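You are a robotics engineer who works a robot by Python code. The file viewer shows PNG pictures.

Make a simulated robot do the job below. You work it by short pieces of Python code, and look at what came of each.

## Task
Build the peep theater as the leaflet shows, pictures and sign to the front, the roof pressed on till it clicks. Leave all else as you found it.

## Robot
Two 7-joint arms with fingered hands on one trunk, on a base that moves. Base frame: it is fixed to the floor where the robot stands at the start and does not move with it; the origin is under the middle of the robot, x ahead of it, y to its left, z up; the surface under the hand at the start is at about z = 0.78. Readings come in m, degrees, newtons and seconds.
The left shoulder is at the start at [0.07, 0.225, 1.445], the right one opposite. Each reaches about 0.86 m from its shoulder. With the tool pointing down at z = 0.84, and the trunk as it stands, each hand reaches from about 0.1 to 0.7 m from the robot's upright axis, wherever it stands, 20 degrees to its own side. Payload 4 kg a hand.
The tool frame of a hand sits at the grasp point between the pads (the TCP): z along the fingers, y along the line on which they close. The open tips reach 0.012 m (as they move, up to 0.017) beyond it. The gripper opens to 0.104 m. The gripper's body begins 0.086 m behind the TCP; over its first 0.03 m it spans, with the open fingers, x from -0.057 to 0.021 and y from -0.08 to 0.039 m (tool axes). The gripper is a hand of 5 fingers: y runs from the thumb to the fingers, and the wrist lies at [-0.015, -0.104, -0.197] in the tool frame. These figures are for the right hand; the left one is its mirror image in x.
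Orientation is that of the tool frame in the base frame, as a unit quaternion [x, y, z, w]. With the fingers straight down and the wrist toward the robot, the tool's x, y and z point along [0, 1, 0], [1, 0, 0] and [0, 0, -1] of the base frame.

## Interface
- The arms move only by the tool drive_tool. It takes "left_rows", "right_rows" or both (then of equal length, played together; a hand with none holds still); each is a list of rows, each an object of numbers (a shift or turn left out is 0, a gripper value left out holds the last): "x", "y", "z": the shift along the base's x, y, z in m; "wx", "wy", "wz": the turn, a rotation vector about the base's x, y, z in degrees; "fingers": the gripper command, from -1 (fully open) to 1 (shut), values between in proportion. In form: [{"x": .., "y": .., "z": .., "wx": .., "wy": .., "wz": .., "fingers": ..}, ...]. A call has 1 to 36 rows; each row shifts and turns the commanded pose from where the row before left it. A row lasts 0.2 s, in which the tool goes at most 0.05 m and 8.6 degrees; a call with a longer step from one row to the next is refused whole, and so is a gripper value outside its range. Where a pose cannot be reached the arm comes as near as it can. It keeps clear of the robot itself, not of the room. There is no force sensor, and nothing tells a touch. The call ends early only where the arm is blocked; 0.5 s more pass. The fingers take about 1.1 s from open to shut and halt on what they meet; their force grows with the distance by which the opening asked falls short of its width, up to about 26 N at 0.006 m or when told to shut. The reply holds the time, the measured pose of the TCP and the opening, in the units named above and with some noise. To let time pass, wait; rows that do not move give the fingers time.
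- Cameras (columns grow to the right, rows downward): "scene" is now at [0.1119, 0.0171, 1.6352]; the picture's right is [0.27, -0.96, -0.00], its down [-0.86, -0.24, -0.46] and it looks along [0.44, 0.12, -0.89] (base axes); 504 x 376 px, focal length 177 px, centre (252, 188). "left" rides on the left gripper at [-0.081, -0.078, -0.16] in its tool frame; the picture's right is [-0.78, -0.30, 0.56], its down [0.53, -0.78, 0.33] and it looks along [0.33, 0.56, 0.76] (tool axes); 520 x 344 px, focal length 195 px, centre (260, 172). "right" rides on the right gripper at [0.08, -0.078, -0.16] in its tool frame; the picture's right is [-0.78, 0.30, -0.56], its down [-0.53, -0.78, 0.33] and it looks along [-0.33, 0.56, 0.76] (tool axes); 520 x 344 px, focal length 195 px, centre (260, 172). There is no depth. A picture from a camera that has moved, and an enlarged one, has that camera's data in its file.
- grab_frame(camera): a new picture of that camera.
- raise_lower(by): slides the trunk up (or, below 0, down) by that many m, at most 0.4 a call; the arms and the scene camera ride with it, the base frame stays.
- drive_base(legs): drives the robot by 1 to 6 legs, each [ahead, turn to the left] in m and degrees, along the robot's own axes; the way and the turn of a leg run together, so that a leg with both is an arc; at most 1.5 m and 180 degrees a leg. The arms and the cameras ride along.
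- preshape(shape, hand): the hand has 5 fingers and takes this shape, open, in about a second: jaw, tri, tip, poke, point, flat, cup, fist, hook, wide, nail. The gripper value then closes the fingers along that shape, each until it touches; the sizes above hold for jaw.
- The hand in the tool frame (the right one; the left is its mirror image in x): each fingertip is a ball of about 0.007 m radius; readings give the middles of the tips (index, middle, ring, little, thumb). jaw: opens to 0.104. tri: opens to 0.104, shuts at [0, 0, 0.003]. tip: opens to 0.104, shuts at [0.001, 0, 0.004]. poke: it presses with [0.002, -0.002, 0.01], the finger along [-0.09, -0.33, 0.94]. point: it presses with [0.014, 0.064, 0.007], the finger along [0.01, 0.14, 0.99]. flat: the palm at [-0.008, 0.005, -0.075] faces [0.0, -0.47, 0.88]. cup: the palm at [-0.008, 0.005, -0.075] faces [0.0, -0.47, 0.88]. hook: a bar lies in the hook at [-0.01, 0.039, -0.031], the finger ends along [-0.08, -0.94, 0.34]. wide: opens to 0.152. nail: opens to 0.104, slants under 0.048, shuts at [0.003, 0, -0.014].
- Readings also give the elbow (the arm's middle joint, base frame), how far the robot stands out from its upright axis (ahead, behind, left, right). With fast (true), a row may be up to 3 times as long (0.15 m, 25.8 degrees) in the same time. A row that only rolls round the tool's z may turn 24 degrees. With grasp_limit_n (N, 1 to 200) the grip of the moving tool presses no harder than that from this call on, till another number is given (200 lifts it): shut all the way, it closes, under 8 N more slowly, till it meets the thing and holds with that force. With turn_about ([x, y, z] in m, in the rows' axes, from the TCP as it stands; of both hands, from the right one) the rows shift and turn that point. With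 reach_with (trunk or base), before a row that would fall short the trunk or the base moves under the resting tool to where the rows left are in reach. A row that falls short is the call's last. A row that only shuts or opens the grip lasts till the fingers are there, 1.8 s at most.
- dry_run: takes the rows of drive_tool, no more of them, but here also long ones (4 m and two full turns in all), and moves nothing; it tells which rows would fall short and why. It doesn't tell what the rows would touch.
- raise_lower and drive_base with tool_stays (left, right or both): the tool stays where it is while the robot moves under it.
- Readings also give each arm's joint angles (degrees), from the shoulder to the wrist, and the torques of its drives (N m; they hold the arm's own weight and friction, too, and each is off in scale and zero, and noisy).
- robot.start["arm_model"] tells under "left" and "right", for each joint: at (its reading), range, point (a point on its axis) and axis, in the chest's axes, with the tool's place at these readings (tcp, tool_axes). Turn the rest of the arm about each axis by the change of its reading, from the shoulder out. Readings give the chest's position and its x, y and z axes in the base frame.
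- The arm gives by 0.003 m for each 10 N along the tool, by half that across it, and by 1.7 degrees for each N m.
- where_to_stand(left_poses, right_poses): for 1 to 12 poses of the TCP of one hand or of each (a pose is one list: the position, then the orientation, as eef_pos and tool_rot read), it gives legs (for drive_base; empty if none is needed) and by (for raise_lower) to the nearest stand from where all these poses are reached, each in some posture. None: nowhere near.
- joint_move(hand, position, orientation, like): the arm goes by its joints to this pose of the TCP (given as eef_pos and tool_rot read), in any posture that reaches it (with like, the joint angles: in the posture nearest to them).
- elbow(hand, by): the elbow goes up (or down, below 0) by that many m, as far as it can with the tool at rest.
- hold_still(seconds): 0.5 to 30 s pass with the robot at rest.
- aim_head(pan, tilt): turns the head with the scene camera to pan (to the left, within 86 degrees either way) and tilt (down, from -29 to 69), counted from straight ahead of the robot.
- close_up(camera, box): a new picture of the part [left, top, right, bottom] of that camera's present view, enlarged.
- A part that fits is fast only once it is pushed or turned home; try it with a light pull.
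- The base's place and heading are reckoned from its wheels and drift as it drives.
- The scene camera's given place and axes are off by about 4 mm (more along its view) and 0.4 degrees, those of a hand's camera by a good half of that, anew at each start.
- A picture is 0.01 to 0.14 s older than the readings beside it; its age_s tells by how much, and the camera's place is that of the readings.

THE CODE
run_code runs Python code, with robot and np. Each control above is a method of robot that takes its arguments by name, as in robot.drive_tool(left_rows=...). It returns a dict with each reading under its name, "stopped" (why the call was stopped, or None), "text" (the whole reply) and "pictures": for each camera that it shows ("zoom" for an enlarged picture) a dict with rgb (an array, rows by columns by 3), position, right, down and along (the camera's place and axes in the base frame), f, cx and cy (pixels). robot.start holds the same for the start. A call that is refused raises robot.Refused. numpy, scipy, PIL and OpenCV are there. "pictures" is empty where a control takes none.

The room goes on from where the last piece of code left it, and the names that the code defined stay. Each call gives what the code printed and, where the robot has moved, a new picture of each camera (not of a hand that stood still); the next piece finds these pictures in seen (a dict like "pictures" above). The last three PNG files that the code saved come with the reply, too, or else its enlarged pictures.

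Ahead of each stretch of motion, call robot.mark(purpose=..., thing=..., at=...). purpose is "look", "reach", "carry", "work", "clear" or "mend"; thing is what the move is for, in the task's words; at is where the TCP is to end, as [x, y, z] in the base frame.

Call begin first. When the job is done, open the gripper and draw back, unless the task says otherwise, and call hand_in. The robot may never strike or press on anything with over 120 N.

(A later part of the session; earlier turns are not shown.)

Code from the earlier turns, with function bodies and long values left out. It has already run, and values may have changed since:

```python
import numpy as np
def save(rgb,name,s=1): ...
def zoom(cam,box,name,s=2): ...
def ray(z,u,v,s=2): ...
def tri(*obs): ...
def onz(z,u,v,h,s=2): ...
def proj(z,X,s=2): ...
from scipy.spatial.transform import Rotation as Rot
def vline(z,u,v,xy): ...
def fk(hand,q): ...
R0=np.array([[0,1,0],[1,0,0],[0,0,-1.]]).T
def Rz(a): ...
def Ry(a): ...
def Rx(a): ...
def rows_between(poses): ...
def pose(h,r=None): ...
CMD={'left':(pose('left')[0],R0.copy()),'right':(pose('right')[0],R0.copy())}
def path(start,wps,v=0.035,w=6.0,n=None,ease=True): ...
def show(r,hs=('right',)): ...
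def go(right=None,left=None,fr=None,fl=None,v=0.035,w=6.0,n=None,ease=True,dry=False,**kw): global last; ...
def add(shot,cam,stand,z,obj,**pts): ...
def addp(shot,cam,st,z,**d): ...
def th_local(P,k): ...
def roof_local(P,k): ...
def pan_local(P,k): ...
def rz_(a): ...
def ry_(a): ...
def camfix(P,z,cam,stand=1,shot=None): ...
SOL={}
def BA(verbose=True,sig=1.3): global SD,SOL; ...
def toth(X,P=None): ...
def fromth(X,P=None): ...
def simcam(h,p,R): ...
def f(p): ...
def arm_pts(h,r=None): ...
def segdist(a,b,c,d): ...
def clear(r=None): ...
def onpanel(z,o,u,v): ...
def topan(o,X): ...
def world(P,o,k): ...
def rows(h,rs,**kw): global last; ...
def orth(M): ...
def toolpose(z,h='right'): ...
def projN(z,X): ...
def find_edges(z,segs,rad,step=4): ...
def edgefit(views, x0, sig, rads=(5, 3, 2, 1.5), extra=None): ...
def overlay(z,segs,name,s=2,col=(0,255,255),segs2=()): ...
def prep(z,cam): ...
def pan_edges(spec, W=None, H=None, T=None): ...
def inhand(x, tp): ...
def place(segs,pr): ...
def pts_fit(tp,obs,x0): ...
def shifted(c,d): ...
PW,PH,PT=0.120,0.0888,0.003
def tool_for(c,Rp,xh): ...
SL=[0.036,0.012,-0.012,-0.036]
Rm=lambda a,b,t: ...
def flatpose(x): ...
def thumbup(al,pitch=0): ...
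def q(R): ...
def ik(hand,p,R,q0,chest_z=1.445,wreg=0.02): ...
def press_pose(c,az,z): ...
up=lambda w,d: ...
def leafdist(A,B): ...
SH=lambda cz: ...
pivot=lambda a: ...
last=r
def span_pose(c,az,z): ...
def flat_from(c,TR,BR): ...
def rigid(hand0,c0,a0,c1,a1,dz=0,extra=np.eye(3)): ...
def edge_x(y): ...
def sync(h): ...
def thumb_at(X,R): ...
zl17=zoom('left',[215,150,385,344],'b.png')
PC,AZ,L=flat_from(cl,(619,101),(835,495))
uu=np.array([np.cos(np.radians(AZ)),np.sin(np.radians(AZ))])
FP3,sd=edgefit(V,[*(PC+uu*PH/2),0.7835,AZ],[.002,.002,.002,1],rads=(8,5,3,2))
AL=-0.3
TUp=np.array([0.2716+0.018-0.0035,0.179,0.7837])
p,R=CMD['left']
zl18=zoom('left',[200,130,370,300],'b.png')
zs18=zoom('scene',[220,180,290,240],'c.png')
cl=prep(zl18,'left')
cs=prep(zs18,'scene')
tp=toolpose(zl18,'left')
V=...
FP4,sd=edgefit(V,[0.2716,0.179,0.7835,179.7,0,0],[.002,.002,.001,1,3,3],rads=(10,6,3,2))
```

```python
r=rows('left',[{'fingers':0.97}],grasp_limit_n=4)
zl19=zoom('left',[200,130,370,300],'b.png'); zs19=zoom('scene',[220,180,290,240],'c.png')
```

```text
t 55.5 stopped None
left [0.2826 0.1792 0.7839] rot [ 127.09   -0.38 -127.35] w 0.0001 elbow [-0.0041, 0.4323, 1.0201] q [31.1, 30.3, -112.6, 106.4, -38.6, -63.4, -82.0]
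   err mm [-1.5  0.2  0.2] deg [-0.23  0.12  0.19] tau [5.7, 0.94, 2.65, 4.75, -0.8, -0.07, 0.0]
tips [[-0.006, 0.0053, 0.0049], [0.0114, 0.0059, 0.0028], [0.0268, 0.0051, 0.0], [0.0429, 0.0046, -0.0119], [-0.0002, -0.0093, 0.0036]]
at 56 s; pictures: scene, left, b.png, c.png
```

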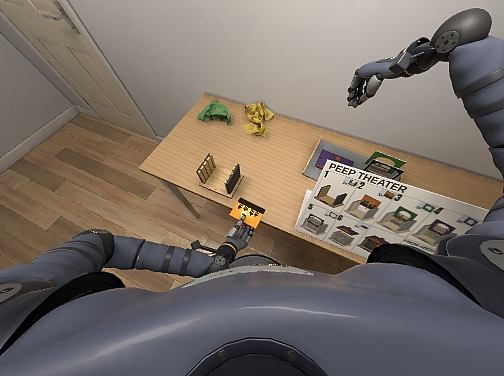

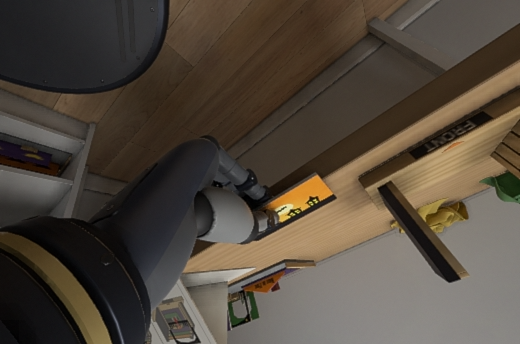

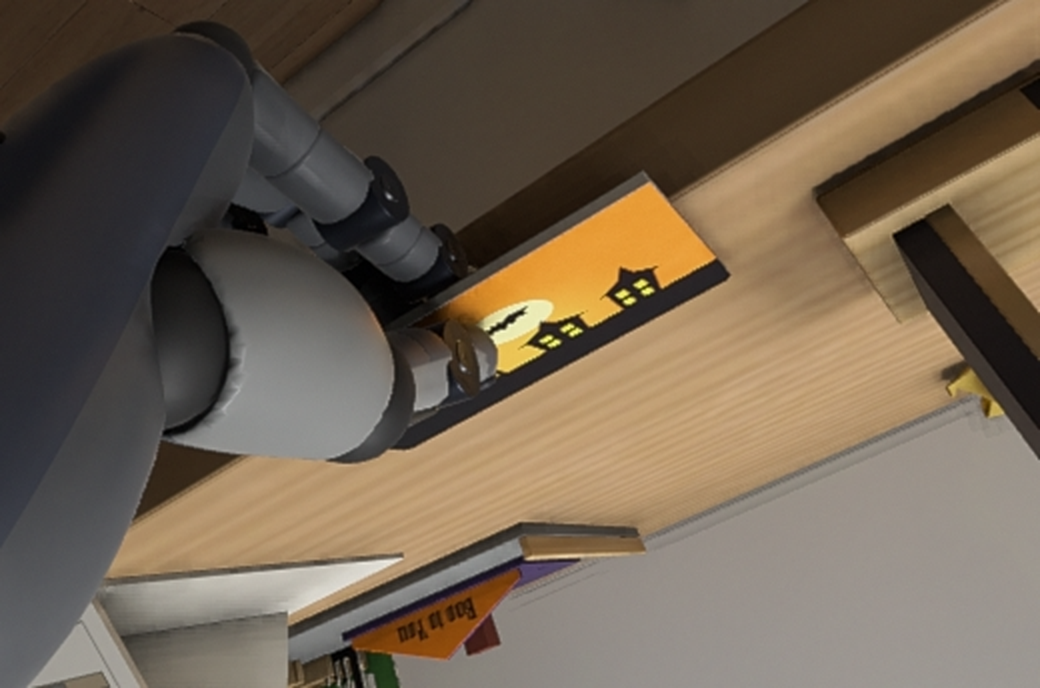

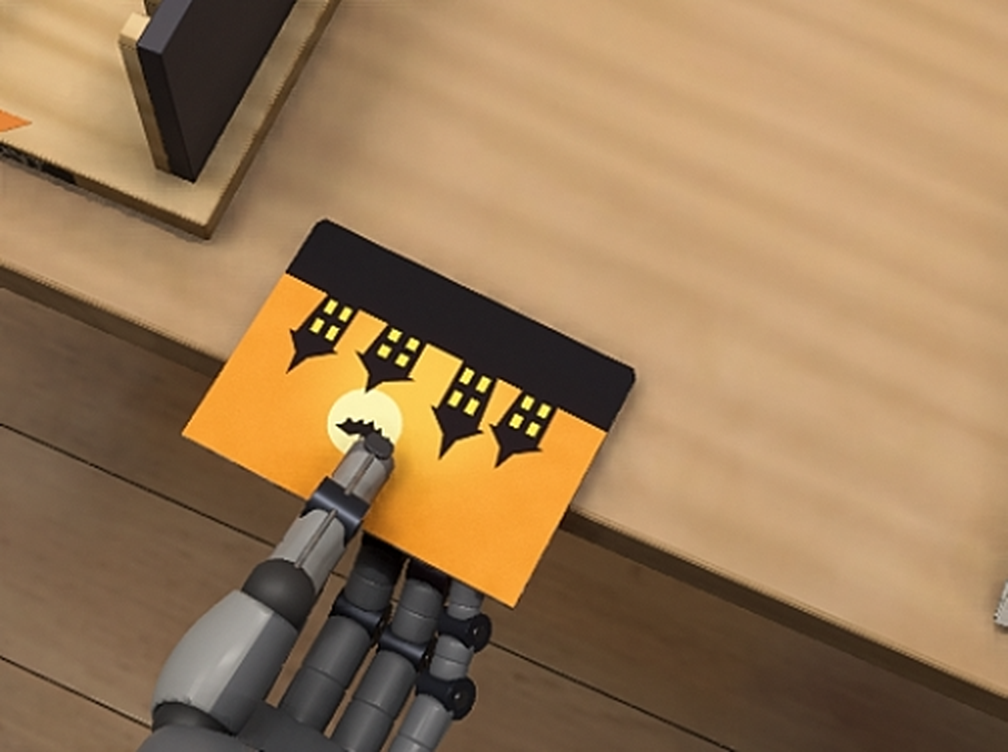

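```python
specL=[('tf',0.45,0.97),('tb',0.6,0.97),('rf',0.05,0.95),('bf',0.6,0.97),('bf',0.03,0.25)]
def fit_inhand(z,h,x0,spec,name='a.png',rads=(12,7,4,2,1.5),sig=[.002,.003,.003,4,4,4]):
    tp=toolpose(z,h); c=prep(z,h); V=[(lambda x:c,lambda x:place(pan_edges(spec),inhand(x,tp)))]
    x,sd=edgefit(V,x0,sig,rads=rads); print('in hand',(x[:3]*1000).round(1),x[3:].round(2),'sd',(sd[:3]*1000).round(1),sd[3:].round(2))
    if name: overlay(c,V[0][1](x),name)
    return x,inhand(x,tp)
XH,(c,Rp)=fit_inhand(zl19,'left',[-0.002,0,0.013,-2,2,0],specL); print('bottom',c+Rp@[0,0,-PH],'top',c)
B=np.array([0.3615,0.179,0.7837]); H0=CMD['left']
def piv(a,lift=0): return (B+ry_(a)@(H0[0]-B)+[0,0,lift],ry_(a)@H0[1])
r=go(left=[piv(a,a*0.00002) for a in (10,20,30,40,50)],w=6.5); print(r['left_fingertips'])
zl20=zoom('left',[200,130,370,300],'b.png')
XH,(c,Rp)=fit_inhand(zl20,'left',XH,specL,'b.png'); print('bottom',c+Rp@[0,0,-PH],'top',c)
```

```text
edge pts 96 median abs px 0.1 frac>1px 0.03
in hand [1.6 0.8 6.9] [ 2.88 -1.35  0.48] sd [1.7 0.5 3.3] [0.26 0.38 0.12]
bottom [0.366  0.1739 0.78  ] top [0.2774 0.1788 0.7822]
t 58.0 stopped None
left [0.3106 0.1802 0.8439] rot [  61.1    -0.76 -169.31] w 0.0001 elbow [0.1234, 0.4396, 1.094] q [55.5, 19.9, -96.8, 112.9, 50.5, -85.1, -114.3]
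   err mm [-1.1  1.2 -0.1] deg [-0.23  0.31  0.03] tau [11.56, -0.78, 5.45, 3.36, -0.06, 0.02, 0.05]
[[-0.006, 0.0053, 0.0049], [0.0114, 0.0059, 0.0028], [0.0286, 0.0048, -0.0004], [0.0433, 0.0029, -0.0117], [-0.0002, -0.0093, 0.0036]]
edge pts 103 median abs px 0.09 frac>1px 0.02
in hand [-7.4 -1.8 25.2] [ 3.07 -3.71  2.53] sd [1.4 0.3 2.6] [0.16 0.31 0.09]
bottom [0.3524 0.1753 0.7961] top [0.3003 0.1808 0.8678]
at 58 s; pictures: scene, left, a.png, b.png
```

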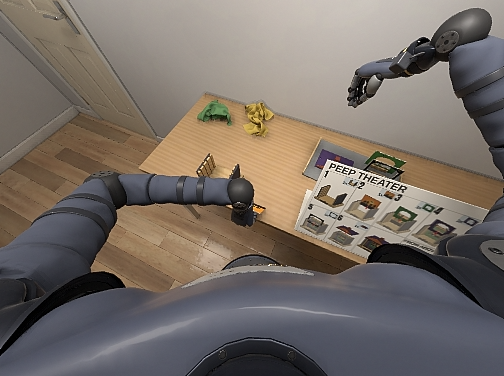

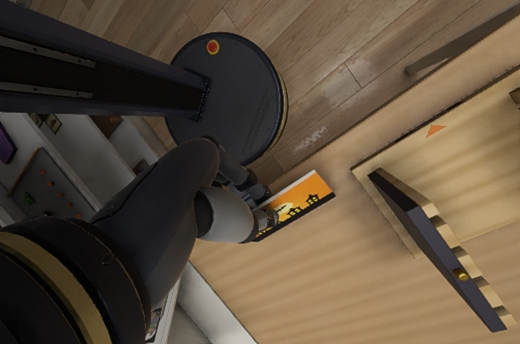

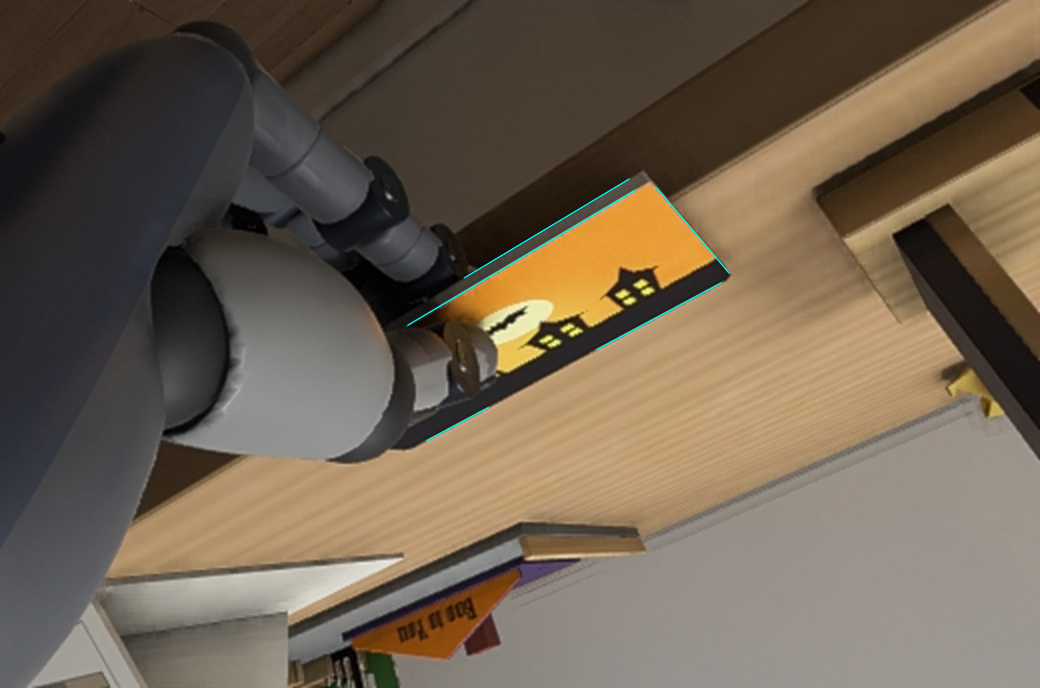

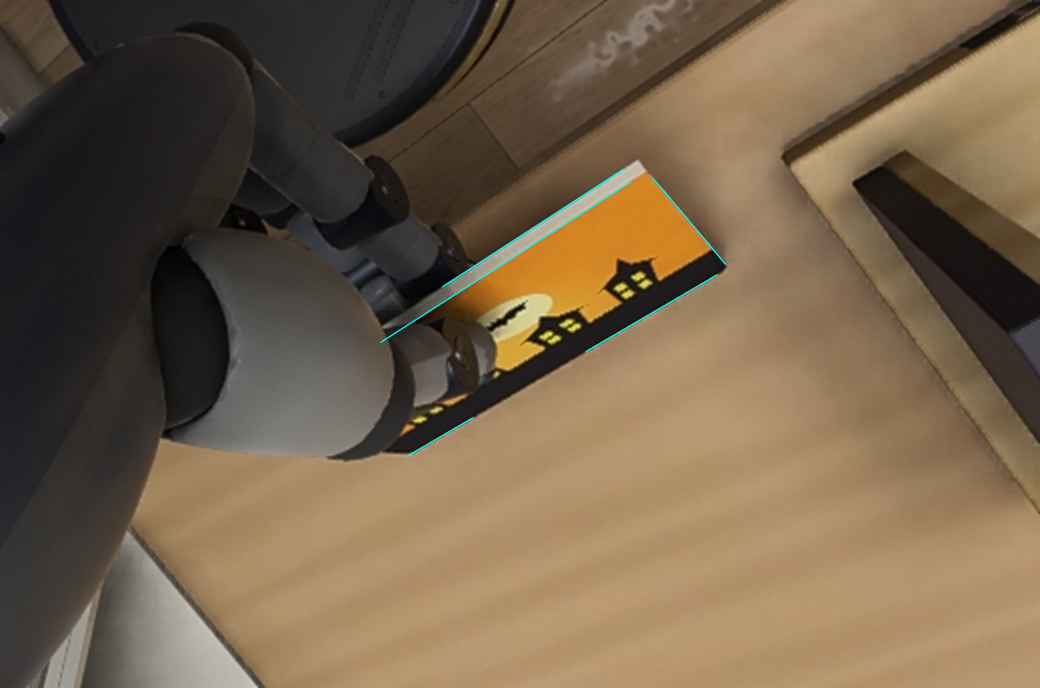

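```python
def tipcon(x,tips):
    R=Rot.from_rotvec(x[3:6],degrees=True).as_matrix(); d=[(R.T@(R0@np.array(tips[i])-x[:3]))[0] for i in (0,4)]
    return np.array([((d[0]+d[1])/2+0.0004)/0.0002])
def fit_inhand(z,h,x0,spec,name='a.png',rads=(12,7,4,2,1.5),sig=[.002,.003,.003,4,4,4],tips=None):
    tips=tips or last[h+'_fingertips']
    tp=toolpose(z,h); c=prep(z,h); V=[(lambda x:c,lambda x:place(pan_edges(spec),inhand(x,tp)))]
    x,sd=edgefit(V,x0,sig,rads=rads,extra=lambda x:np.repeat(tipcon(x,tips),6)/2); print('in hand',(x[:3]*1000).round(1),x[3:].round(2),'sd',(sd[:3]*1000).round(1),sd[3:].round(2),'tipcon',tipcon(x,tips))
    if name: overlay(c,V[0][1](x),name)
    return x,inhand(x,tp)
specL=[('tf',0.45,0.97),('tb',0.6,0.97),('rf',0.05,0.95),('bf',0.6,0.97),('bf',0.03,0.25),('lf',0.85,0.95)]
X1,(c,Rp)=fit_inhand(zl19,'left',[-0.002,0,0.013,3,-2,0.5],specL); print('bottom',c+Rp@[0,0,-PH],'top',c)
XH,(c,Rp)=fit_inhand(zl20,'left',[-0.002,0,0.013,3,-2,2.5],specL,'b.png'); print('bottom',c+Rp@[0,0,-PH],'top',c)
```

```text
edge pts 102 median abs px 0.25 frac>1px 0.04
in hand [-2.3 -0.3 14.8] [ 3.12 -2.24  0.55] sd [0.2 0.2 0.4] [0.21 0.07 0.1 ] tipcon [-0.2517]
bottom [0.3581 0.1746 0.7825] top [0.2695 0.1798 0.7862]
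edge pts 102 median abs px 0.22 frac>1px 0.01
in hand [-2.7 -0.7 16. ] [ 2.88 -2.67  2.54] sd [0.2 0.1 0.4] [0.15 0.06 0.09] tipcon [0.0184]
bottom [0.356  0.1744 0.787 ] top [0.3026 0.1796 0.8577]
at 58 s; pictures: a.png, b.png
```

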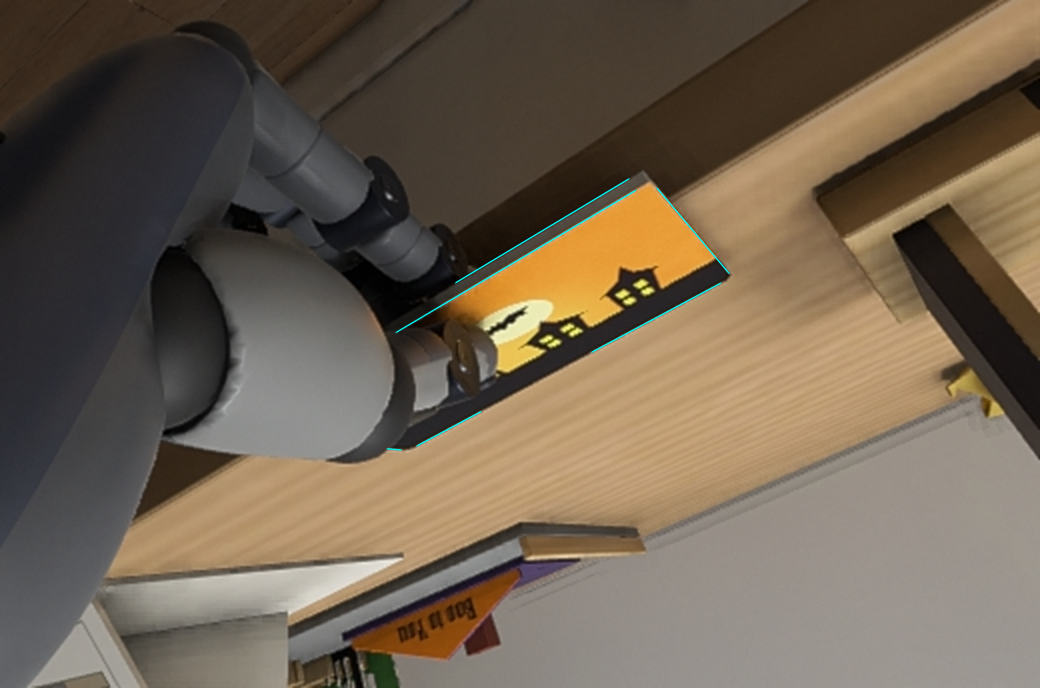

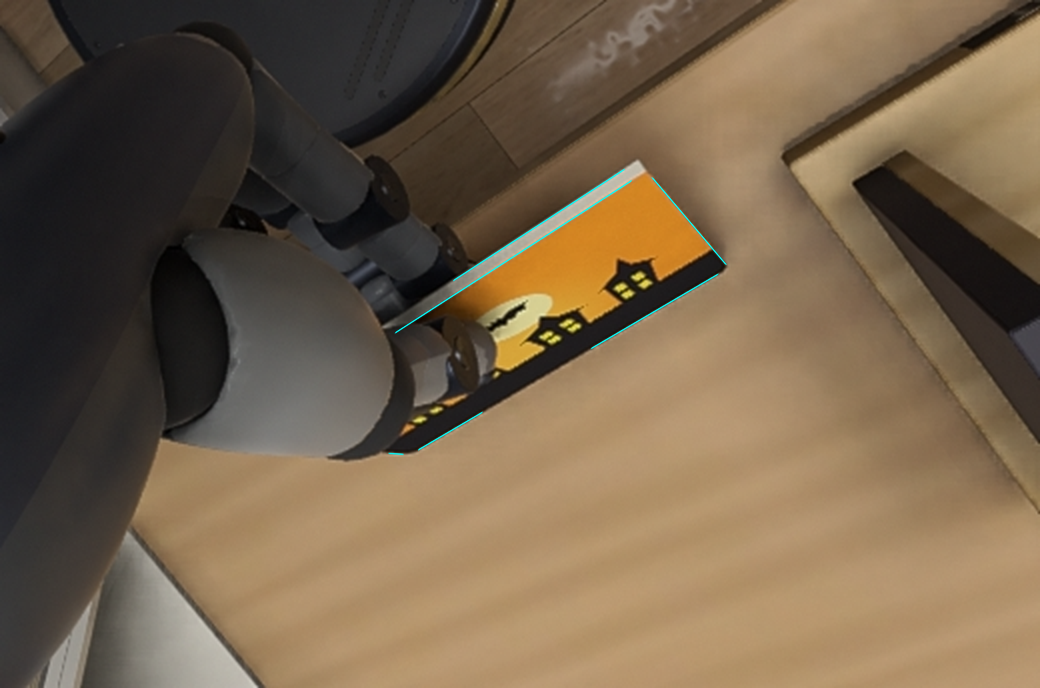

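```python
robot.mark(purpose='carry',thing='orange picture panel',at=[0.433,0.346,0.868])
HO=lambda psi,be=0: Rz(psi)@Ry(be)@R0
kw=dict(left=[([0.335,0.176,0.872],HO(-172,22)),([0.37,0.172,0.89],HO(-140,6)),([0.40,0.17,0.925],HO(-90)),([0.42,0.19,0.975],HO(-45))],w=7.0,v=0.03)
go(**kw,dry=True)
r=go(**kw); print(r['left_fingertips'],[k for k in r if 'reach' in k])
zl21=zoom('left',[200,130,370,300],'b.png')
XH,(c,Rp)=fit_inhand(zl21,'left',XH,specL,'b.png'); print('bottom',c+Rp@[0,0,-PH],'top',c)
```

```text
26 every row is in reach
left fingertips at the last pose, as now bent (base frame): [[0.418, 0.183, 0.969], [0.431, 0.194, 0.971], [0.442, 0.207, 0.975], [0.451, 0.219, 0.987], [0.412, 0.197, 0.97]]
t 63.7 stopped None
left [0.4192 0.1904 0.9754] rot [ -0.25   0.08 -44.57] w 0.0001 elbow [0.1085, 0.4424, 1.0823] q [50.0, 20.8, -60.1, 104.6, 60.1, -72.5, -7.0]
   err mm [-0.8  0.4  0.4] deg [-0.19  0.17  0.43] tau [13.62, -1.36, 5.85, 2.86, 0.08, 0.79, -0.02]
[[-0.0066, 0.004, 0.0041], [0.0114, 0.0059, 0.0028], [0.0279, 0.0039, -0.0004], [0.0433, 0.0029, -0.0117], [-0.0002, -0.0093, 0.0036]] []
edge pts 99 median abs px 0.11 frac>1px 0.01
in hand [-3.6 -0.9 15.4] [ 3.82 -3.89  1.15] sd [0.2 0.1 0.4] [0.19 0.06 0.1 ] tipcon [0.1227]
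bottom [0.4244 0.1926 0.9021] top [0.4159 0.1927 0.9905]
at 64 s; pictures: scene, left, b.png
```

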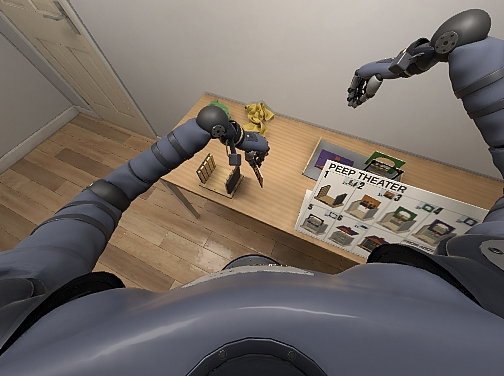

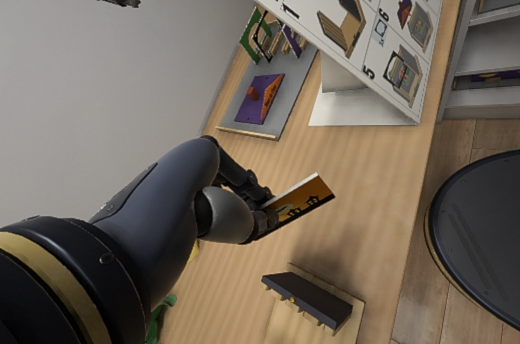

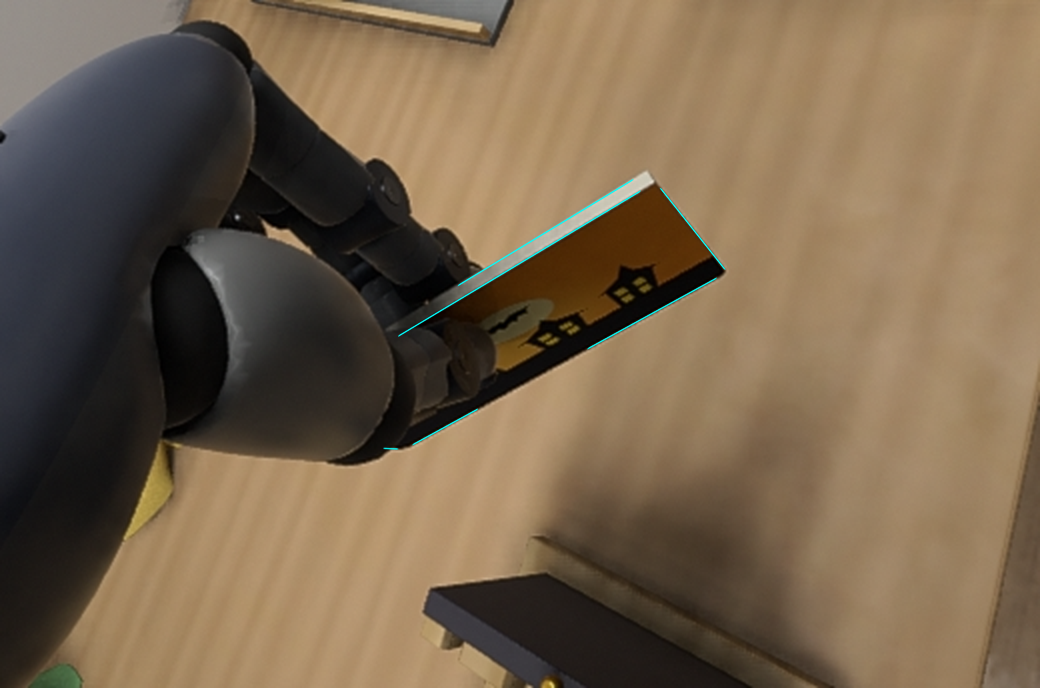

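```python
Rth=lambda: rz_(SOL['tyaw'])
def hover(i,h,xh): return tool_for(fromth([SL[i],0,0.09+PH+h]),Rth(),xh)
a=hover(0,0.02,XH); b=hover(0,0.007,XH)
r=go(left=[((a[0]+CMD['left'][0])/2+[0,0,0.004],Rm(CMD['left'][1],a[1],0.6)),(a[0]-[0,0.012,0.002],a[1]),b],w=6.5,v=0.025); print(r['left_fingertips'])
zl22=zoom('left',[225,150,385,320],'a.png'); zs22=zoom('scene',[185,130,275,205],'b.png'); zr22=zoom('right',[0,0,140,130],'c.png')
```

```text
t 66.3 stopped None
left [0.4366 0.3465 0.9648] rot [-3.89  3.89  0.24] w 0.0001 elbow [0.063, 0.4768, 1.0839] q [47.3, 30.3, -51.8, 101.5, 46.0, -75.4, 24.3]
   err mm [ 0.7  0.2 -0.2] deg [-0.02  0.04  0.32] tau [14.62, 2.04, 6.14, 3.48, -0.24, 0.61, 0.05]
[[-0.0066, 0.0052, 0.0048], [0.011, 0.0051, 0.0037], [0.0277, 0.0053, -0.0001], [0.0438, 0.0026, -0.0113], [-0.0002, -0.0093, 0.0036]]
at 66 s; pictures: scene, left, a.png, b.png, c.png
```

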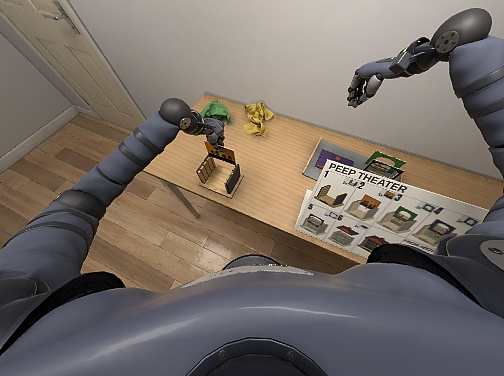

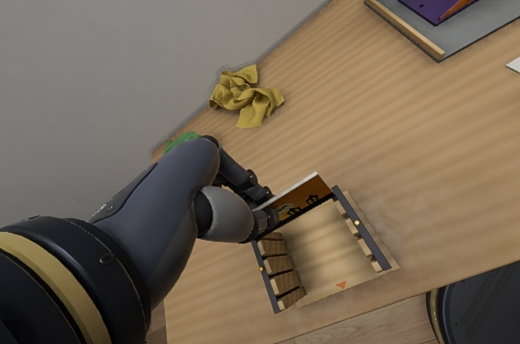

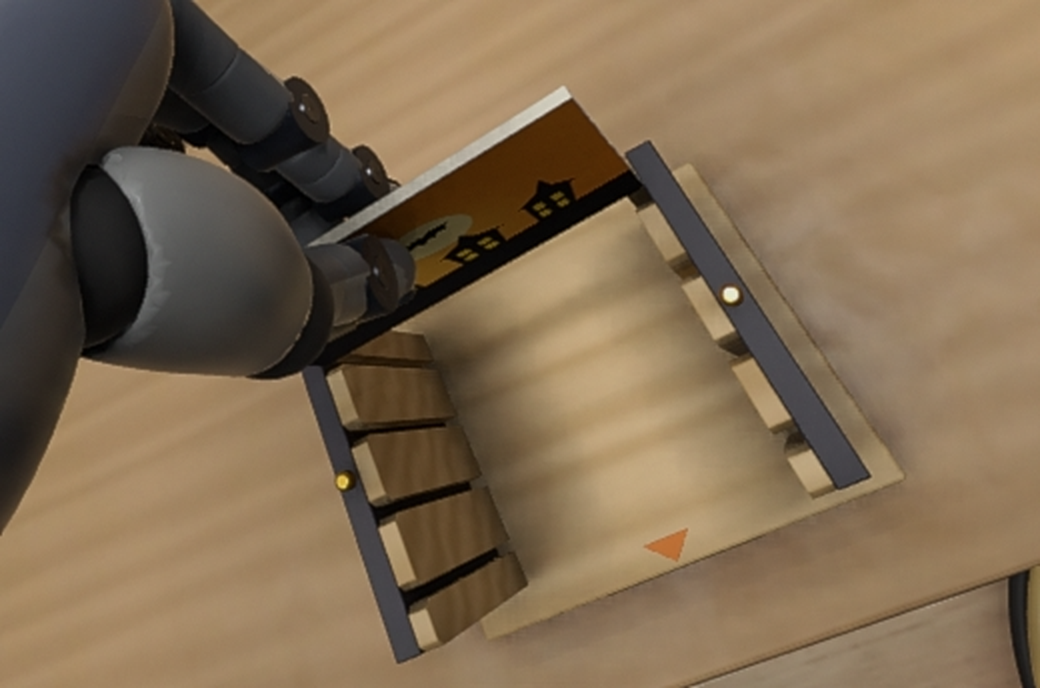

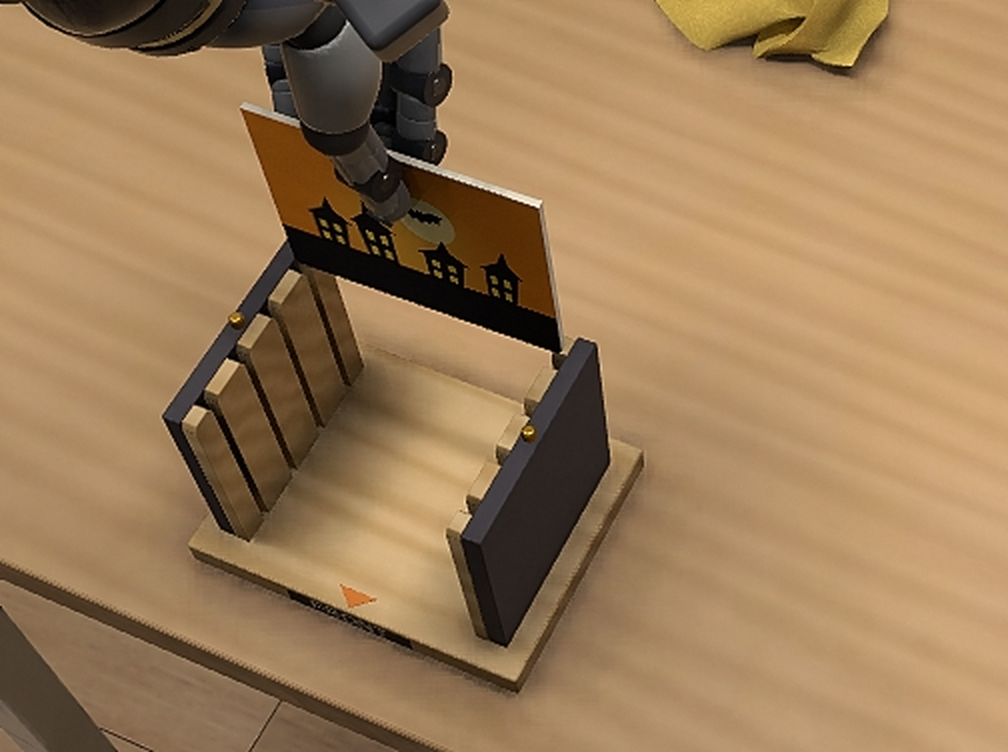

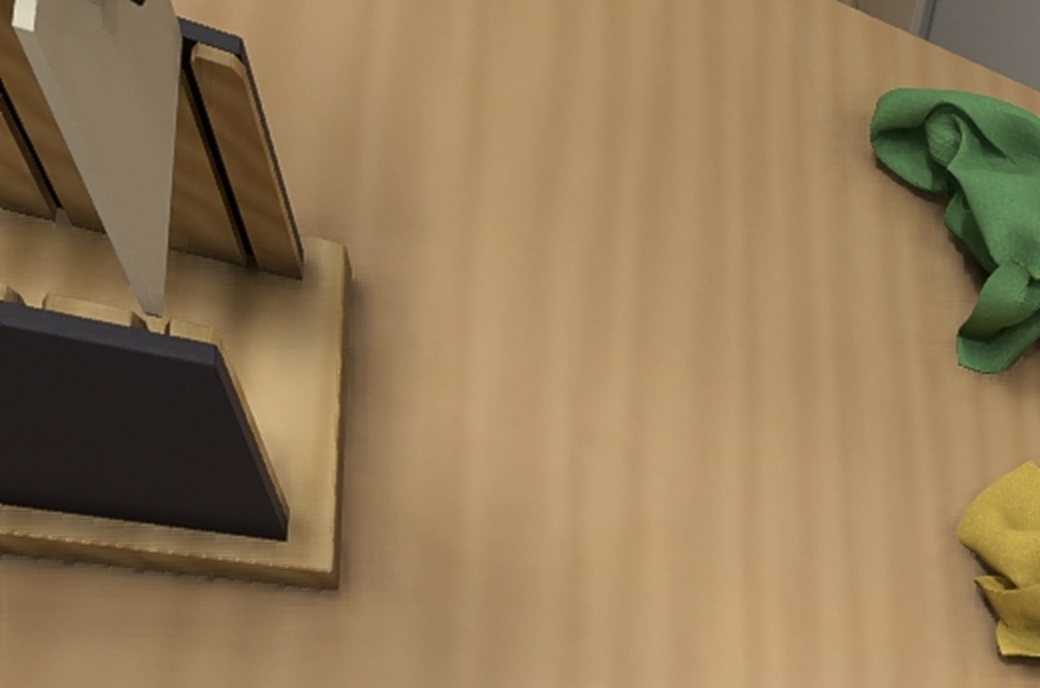

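```python
WX,WI,WO,WH,RI,SW=0.0499,0.0619,0.0698,0.09,0.0558,0.0037
def th_boxes():
    B=[]
    for s in (1,-1):
        B.append((np.array([0,s*(WI+WO)/2,WH/2]),np.eye(3),np.array([WX,(WO-WI)/2,WH/2])))
        xs=[-WX]+[v for c in SL[::-1] for v in (c-SW/2,c+SW/2)]+[WX]
        for a,b in zip(xs[::2],xs[1::2]): B.append((np.array([(a+b)/2,s*(RI+WI)/2,WH/2-0.0005]),np.eye(3),np.array([(b-a)/2,(WI-RI)/2,WH/2-0.0005])))
    return B
def th_edges():
    E=[];A=np.array
    for s in (1,-1):
        E+=[(A([-WX,s*WO,WH]),A([WX,s*WO,WH])),(A([-WX,s*WI,WH]),A([WX,s*WI,WH])),(A([-WX,s*WO,0]),A([WX,s*WO,0]))]
        for f in (1,-1): E+=[(A([f*WX,s*WI,WH]),A([f*WX,s*WO,WH])),(A([f*WX,s*WO,0]),A([f*WX,s*WO,WH]))]
    t=[A([-0.0522,0.009,0]),A([-0.0522,-0.009,0]),A([-0.0601,0,0])]
    return E+[(t[0],t[1]),(t[1],t[2]),(t[2],t[0])]
def hidden(X,C,boxes,eps=0.0003):
    X=np.atleast_2d(X); out=np.zeros(len(X),bool)
    for c,R,h in boxes:
        o=(X-c)@R; d=(C-X)@R; d=np.where(abs(d)<1e-9,1e-9,d); hh=h-eps
        t1=(-hh-o)/d; t2=(hh-o)/d; tn=np.minimum(t1,t2).max(1); tf=np.maximum(t1,t2).min(1)
        out|=(tn<tf)&(tf>0)&(tn<1)
    return out
def visible(segs,cam,boxes,mask=None,n=40,trim=0.0015):
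    # returns (index, a, b) fractions
    out=[]
    for i,(A,B) in enumerate(segs):
        L=np.linalg.norm(B-A); t=np.linspace(trim/L,1-trim/L,n); X=A+(B-A)*t[:,None]
        ok=~hidden(X,cam['position'],boxes)
        if mask is not None: ok&=~mask(X)
        j=0
        while j<n:
            if ok[j]:
                k=j
                while k+1<n and ok[k+1]: k+=1
                a,b=(j+1 if j>0 else j),(k-1 if k<n-1 else k)
                if b-a>=2: out.append((i,t[a],t[b]))
                j=k
            j+=1
    return out
def sub(segs,vis): return [(segs[i][0]+(segs[i][1]-segs[i][0])*a,segs[i][0]+(segs[i][1]-segs[i][0])*b) for i,a,b in vis]
def cam_in_th(c,d=np.zeros(6)):
    Rt=Rth(); Rc=Rt.T@np.array([c['right'],c['down'],c['along']]).T; p=toth(c['position'])
    D=Rot.from_rotvec(d[3:6],degrees=True).as_matrix(); ctr=np.array([0,0,0.07])
    p=ctr+D@(p-ctr)+d[:3]; Rc=D@Rc
    o=dict(c); o.update(position=p,right=Rc[:,0],down=Rc[:,1],along=Rc[:,2]); return o
def hand_mask(h,tp,tips,cam_th):
    # rough capsules of the hand, in the theater's frame
    sx=1 if h=='right' else -1; T=np.array(tips); cap=[]
    for i in range(4):
        k=np.array([T[i][0],0.028,-0.035+min(0,T[i][2])]); cap+=[(T[i],k,0.0095),(k,np.array([T[i][0],0.028,-0.08]),0.011)]
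    cap+=[(T[4],np.array([0,-0.028,-0.035]),0.010),(np.array([0,-0.028,-0.04]),np.array([0,-0.035,-0.075]),0.017),(np.array([-.018*sx,0,-0.1]),np.array([-.015*sx,-0.104,-0.197]),0.04),(np.array([.08*sx,-.078,-.175]),np.array([0,-.08,-.17]),0.0)]
    cap=[(toth(tp[0]+tp[1]@a),toth(tp[0]+tp[1]@b),r) for a,b,r in cap]
    C=cam_th['position']
    def m(X):
        out=np.zeros(len(X),bool); D=C-X; L=np.linalg.norm(D,axis=1); D=D/L[:,None]
        for a,b,r in cap:
            for s in np.linspace(0,1,10):
                v=a+(b-a)*s-X; t=(v*D).sum(1); out|=(t>0)&(t<L)&(np.linalg.norm(v-t[:,None]*D,axis=1)<r)
        return out
    return m
ALLP=[(a+b,0.0,1.0) for a in 'tblr' for b in 'fb']
def pan_pose(x): return np.array(x[:3]),Rot.from_rotvec(x[3:6],degrees=True).as_matrix()
def pan_box(x):
    c,R=pan_pose(x); return (c+R@[0,0,-PH/2],R,np.array([PT/2,PW/2,PH/2]))
SEATED=[]
def relfit(h,zs,xh,rads=(5,3,2,1.5),names=('a.png','b.png','c.png'),use_tip=True):
    # zs: list of (camera name, zoom); the first is the holding hand's camera
    tp=toolpose(zs[0][1],h); tips=last[h+'_fingertips']
    c,Rp=inhand(xh,tp); x0=np.r_[toth(c),Rot.from_matrix(Rth().T@Rp).as_rotvec(degrees=True)]
    cams=[prep(z,n) for n,z in zs]; TE=th_edges(); PE=pan_edges(ALLP)
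    boxes=th_boxes()+[pan_box([SL[i],0,PH,0,0,0]) for i in SEATED]
    VT=[];VP=[];D0=[]
    for k,cm in enumerate(cams):
        ct=cam_in_th(cm); m=hand_mask(h,tp,tips,ct)
        vt=visible(TE,ct,boxes+[pan_box(x0)],m); VT.append(sub(TE,vt))
        d,_=edgefit([(lambda d,cm=cm:cam_in_th(cm,d),lambda d,k=k:VT[k])],np.zeros(6),[.002]*3+[.25]*3,rads=(7,4,2,1.5)); D0.append(d)
        VP.append(visible(place(PE,pan_pose(x0)),ct,boxes+[pan_box(x0)],m,trim=0.003))
    # the holding hand moves with its camera's correction
    D=Rot.from_rotvec(D0[0][3:],degrees=True).as_matrix(); ctr=np.array([0,0,0.07])
    x0=np.r_[ctr+D@(x0[:3]-ctr)+D0[0][:3],Rot.from_matrix(D@pan_pose(x0)[1]).as_rotvec(degrees=True)]
    V=[(lambda x,k=k:cam_in_th(cams[k],x[6+6*k:12+6*k]),lambda x,k=k:VT[k]+sub(place(PE,pan_pose(x)),VP[k])) for k in range(len(cams))]
    def to_hand(x):
        d=x[6:12]; D=Rot.from_rotvec(d[3:],degrees=True).as_matrix()
        ph=ctr+D@(toth(tp[0])-ctr)+d[:3]; Hh=D@Rth().T@tp[1]@R0.T; c,Rp=pan_pose(x)
        return np.r_[Hh.T@(c-ph),Rot.from_matrix(Hh.T@Rp).as_rotvec(degrees=True)]
    def extra(x):
        e=[np.concatenate([x[6+6*k:9+6*k]/0.002,x[9+6*k:12+6*k]/0.25]) for k in range(len(cams))]
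        return np.concatenate(e+([tipcon(to_hand(x),tips)/2] if use_tip else []))
    x,sd=edgefit(V,np.r_[x0,np.concatenate(D0)],[.003]*3+[3]*3+([.003]*3+[.5]*3)*len(cams),rads=rads,extra=extra)
    for k in range(len(cams)):
        print(' cam',zs[k][0],(x[6+6*k:9+6*k]*1000).round(1),x[9+6*k:12+6*k].round(2))
        if names and k<len(names): overlay(V[k][0](x),VT[k],names[k],segs2=sub(place(PE,pan_pose(x)),VP[k]))
    c,Rp=pan_pose(x); xh=to_hand(x)
    print('panel top',(c*1000).round(1),'rot',x[3:6].round(2),'sd',(sd[:3]*1000).round(2),sd[3:6].round(2))
    print('bottom L',((c+Rp@[0,PW/2,-PH])*1000).round(1),'R',((c+Rp@[0,-PW/2,-PH])*1000).round(1),'in hand',(xh[:3]*1000).round(1),xh[3:].round(2),'tipcon',tipcon(xh,tips).round(1))
    return x[:6],xh
zs22=zoom('scene',[190,135,262,200],'b.png'); zr22=zoom('right',[0,20,90,115],'c.png')
XP,XH=relfit('left',[('left',zl22),('scene',zs22),('right',zr22)],XH)
```

```text
edge pts 175 median abs px 0.25 frac>1px 0.11
edge pts 212 median abs px 0.18 frac>1px 0.04
edge pts 186 median abs px 0.11 frac>1px 0.01
edge pts 908 median abs px 0.18 frac>1px 0.04
 cam left [ 0.1 -1.  -2.7] [ 0.03  0.26 -0.11]
 cam scene [ 0.1 -0.2 -0.8] [ 0.04 -0.02 -0.21]
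 cam right [-0.5  3.7 -4.3] [-0.28 -0.13 -0.12]
panel top [ 37.   -0.7 182.3] rot [-0.39 -0.2   0.79] sd [0.15 0.15 0.18] [0.1  0.07 0.05]
bottom L [36.5 58.6 93.1] R [ 38.1 -61.3  93.9] in hand [-3.1 -0.6 15. ] [ 3.41 -4.31  1.54] tipcon [-0.4]
at 66 s; pictures: a.png, b.png, c.png
```

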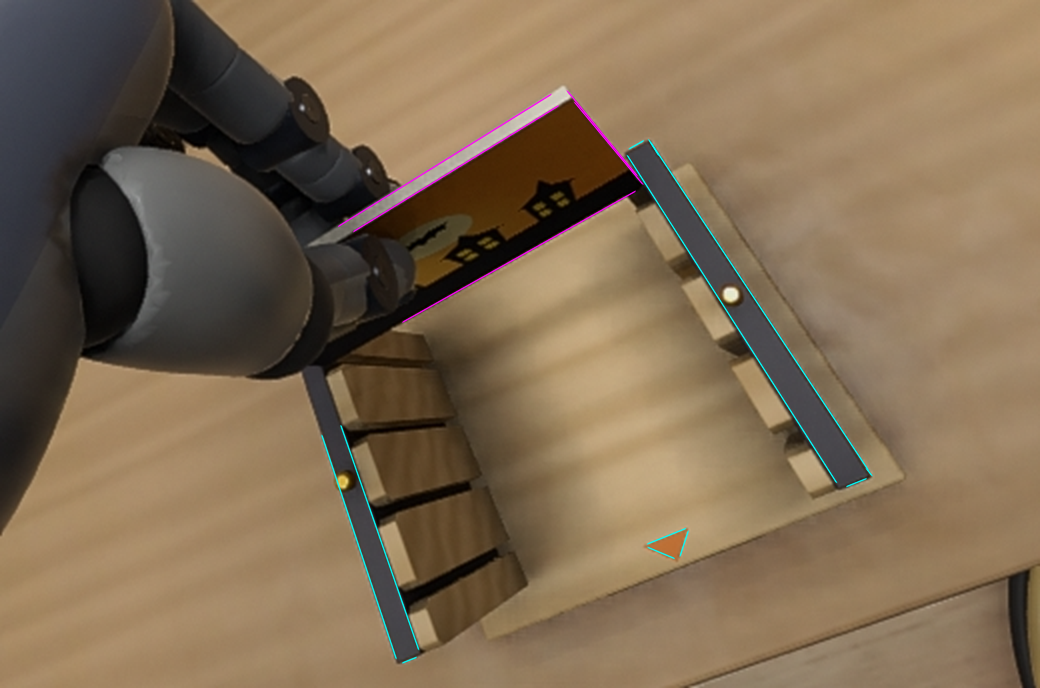

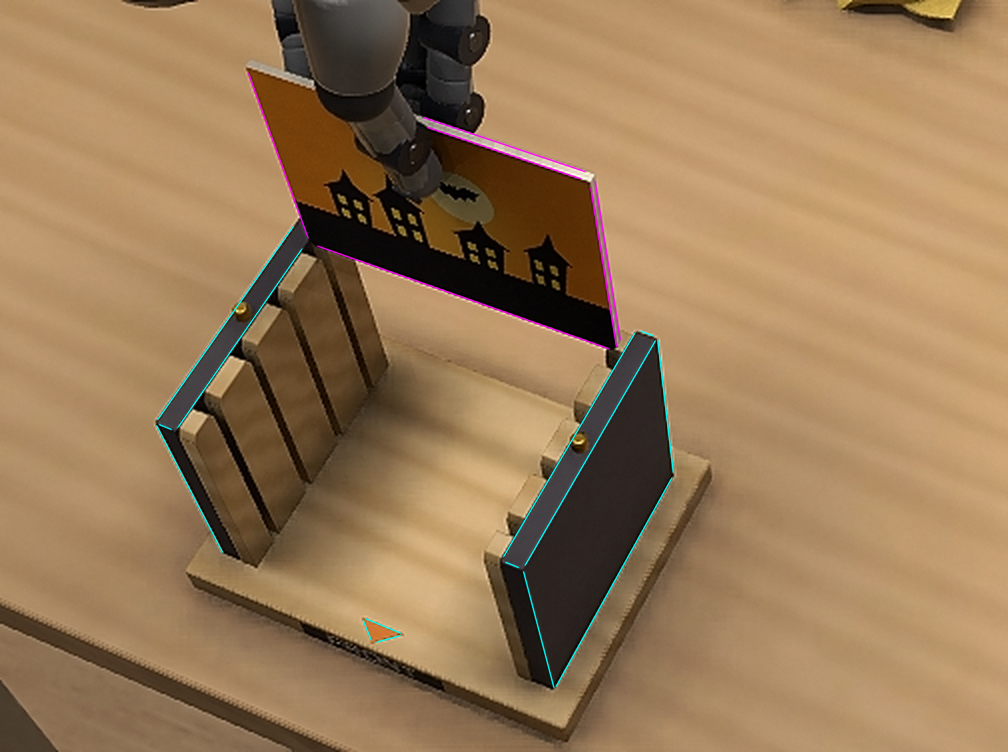

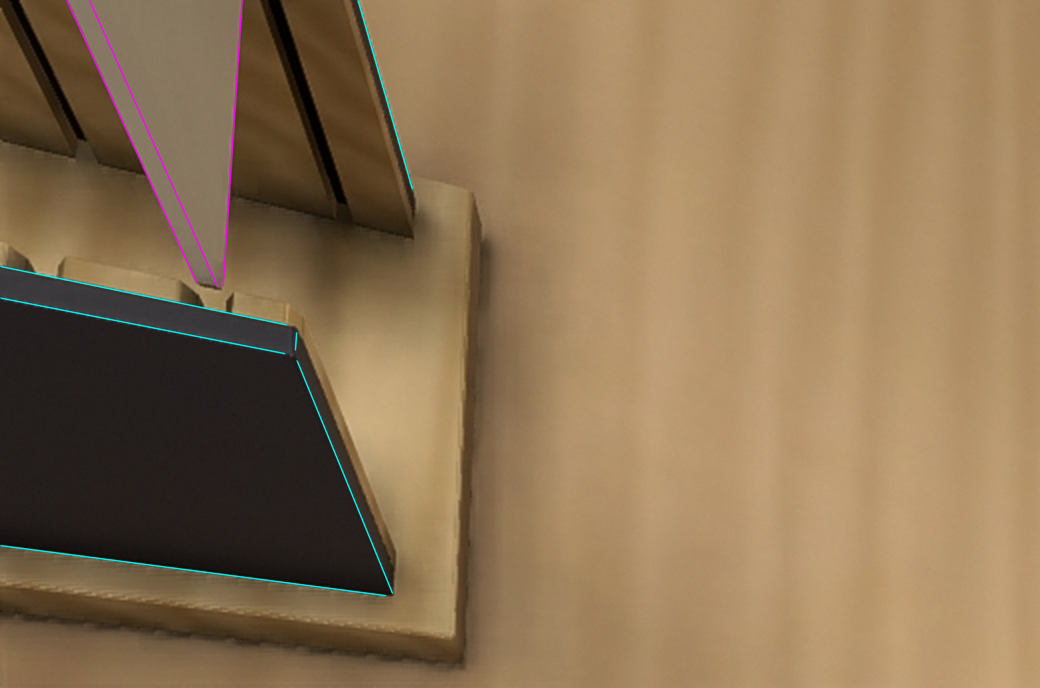

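```python
def corrected(h,xp,i,zb,base=None):
    # tool command that takes the panel from its measured pose to upright in slot i, bottom at height zb
    c,Rp=pan_pose(xp); p,R=base or CMD[h]
    D=Rth()@Rp.T@Rth().T; cw=fromth(c); tw=fromth([SL[i],0,zb+PH])
    return (tw+D@(p-cw),D@R)
def look(h,boxes):
    return [(n,robot.close_up(camera=n,box=b)['pictures']['zoom']) for n,b in boxes]
BX=[('left',[225,150,385,320]),('scene',[190,135,262,200]),('right',[0,10,90,115])]
r=go(left=[corrected('left',XP,0,0.0915)],n=2)
XP,XH=relfit('left',look('left',BX),XH)
```

```text
t 67.2 stopped None
left [0.4344 0.3474 0.9625] rot [-3.32  4.13 -0.73] w 0.0001 elbow [0.0627, 0.4744, 1.0856] q [47.4, 30.6, -52.0, 101.4, 46.4, -75.3, 23.1]
   err mm [-0.5  0.3 -0.5] deg [0.12 0.04 0.11] tau [14.74, 2.11, 5.99, 3.44, -0.13, 0.63, 0.04]
edge pts 172 median abs px 0.23 frac>1px 0.08
edge pts 210 median abs px 0.2 frac>1px 0.05
edge pts 176 median abs px 0.12 frac>1px 0.01
edge pts 915 median abs px 0.18 frac>1px 0.04
 cam left [ 0.8 -0.3 -1.6] [ 0.07  0.22 -0.18]
 cam scene [ 0.  -0.3 -0.7] [ 0.04  0.   -0.21]
 cam right [-0.3  2.9 -3.2] [-0.2  -0.13 -0.1 ]
panel top [ 35.6   1.1 180.8] rot [ 0.05  0.08 -0.14] sd [0.15 0.15 0.19] [0.1  0.07 0.05]
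bottom L [35.6 61.2 92. ] R [ 35.3 -58.8  91.9] in hand [-3.1 -0.6 15. ] [ 3.38 -4.26  1.62] tipcon [-0.6]
at 67 s; pictures: scene, a.png, b.png, c.png
```

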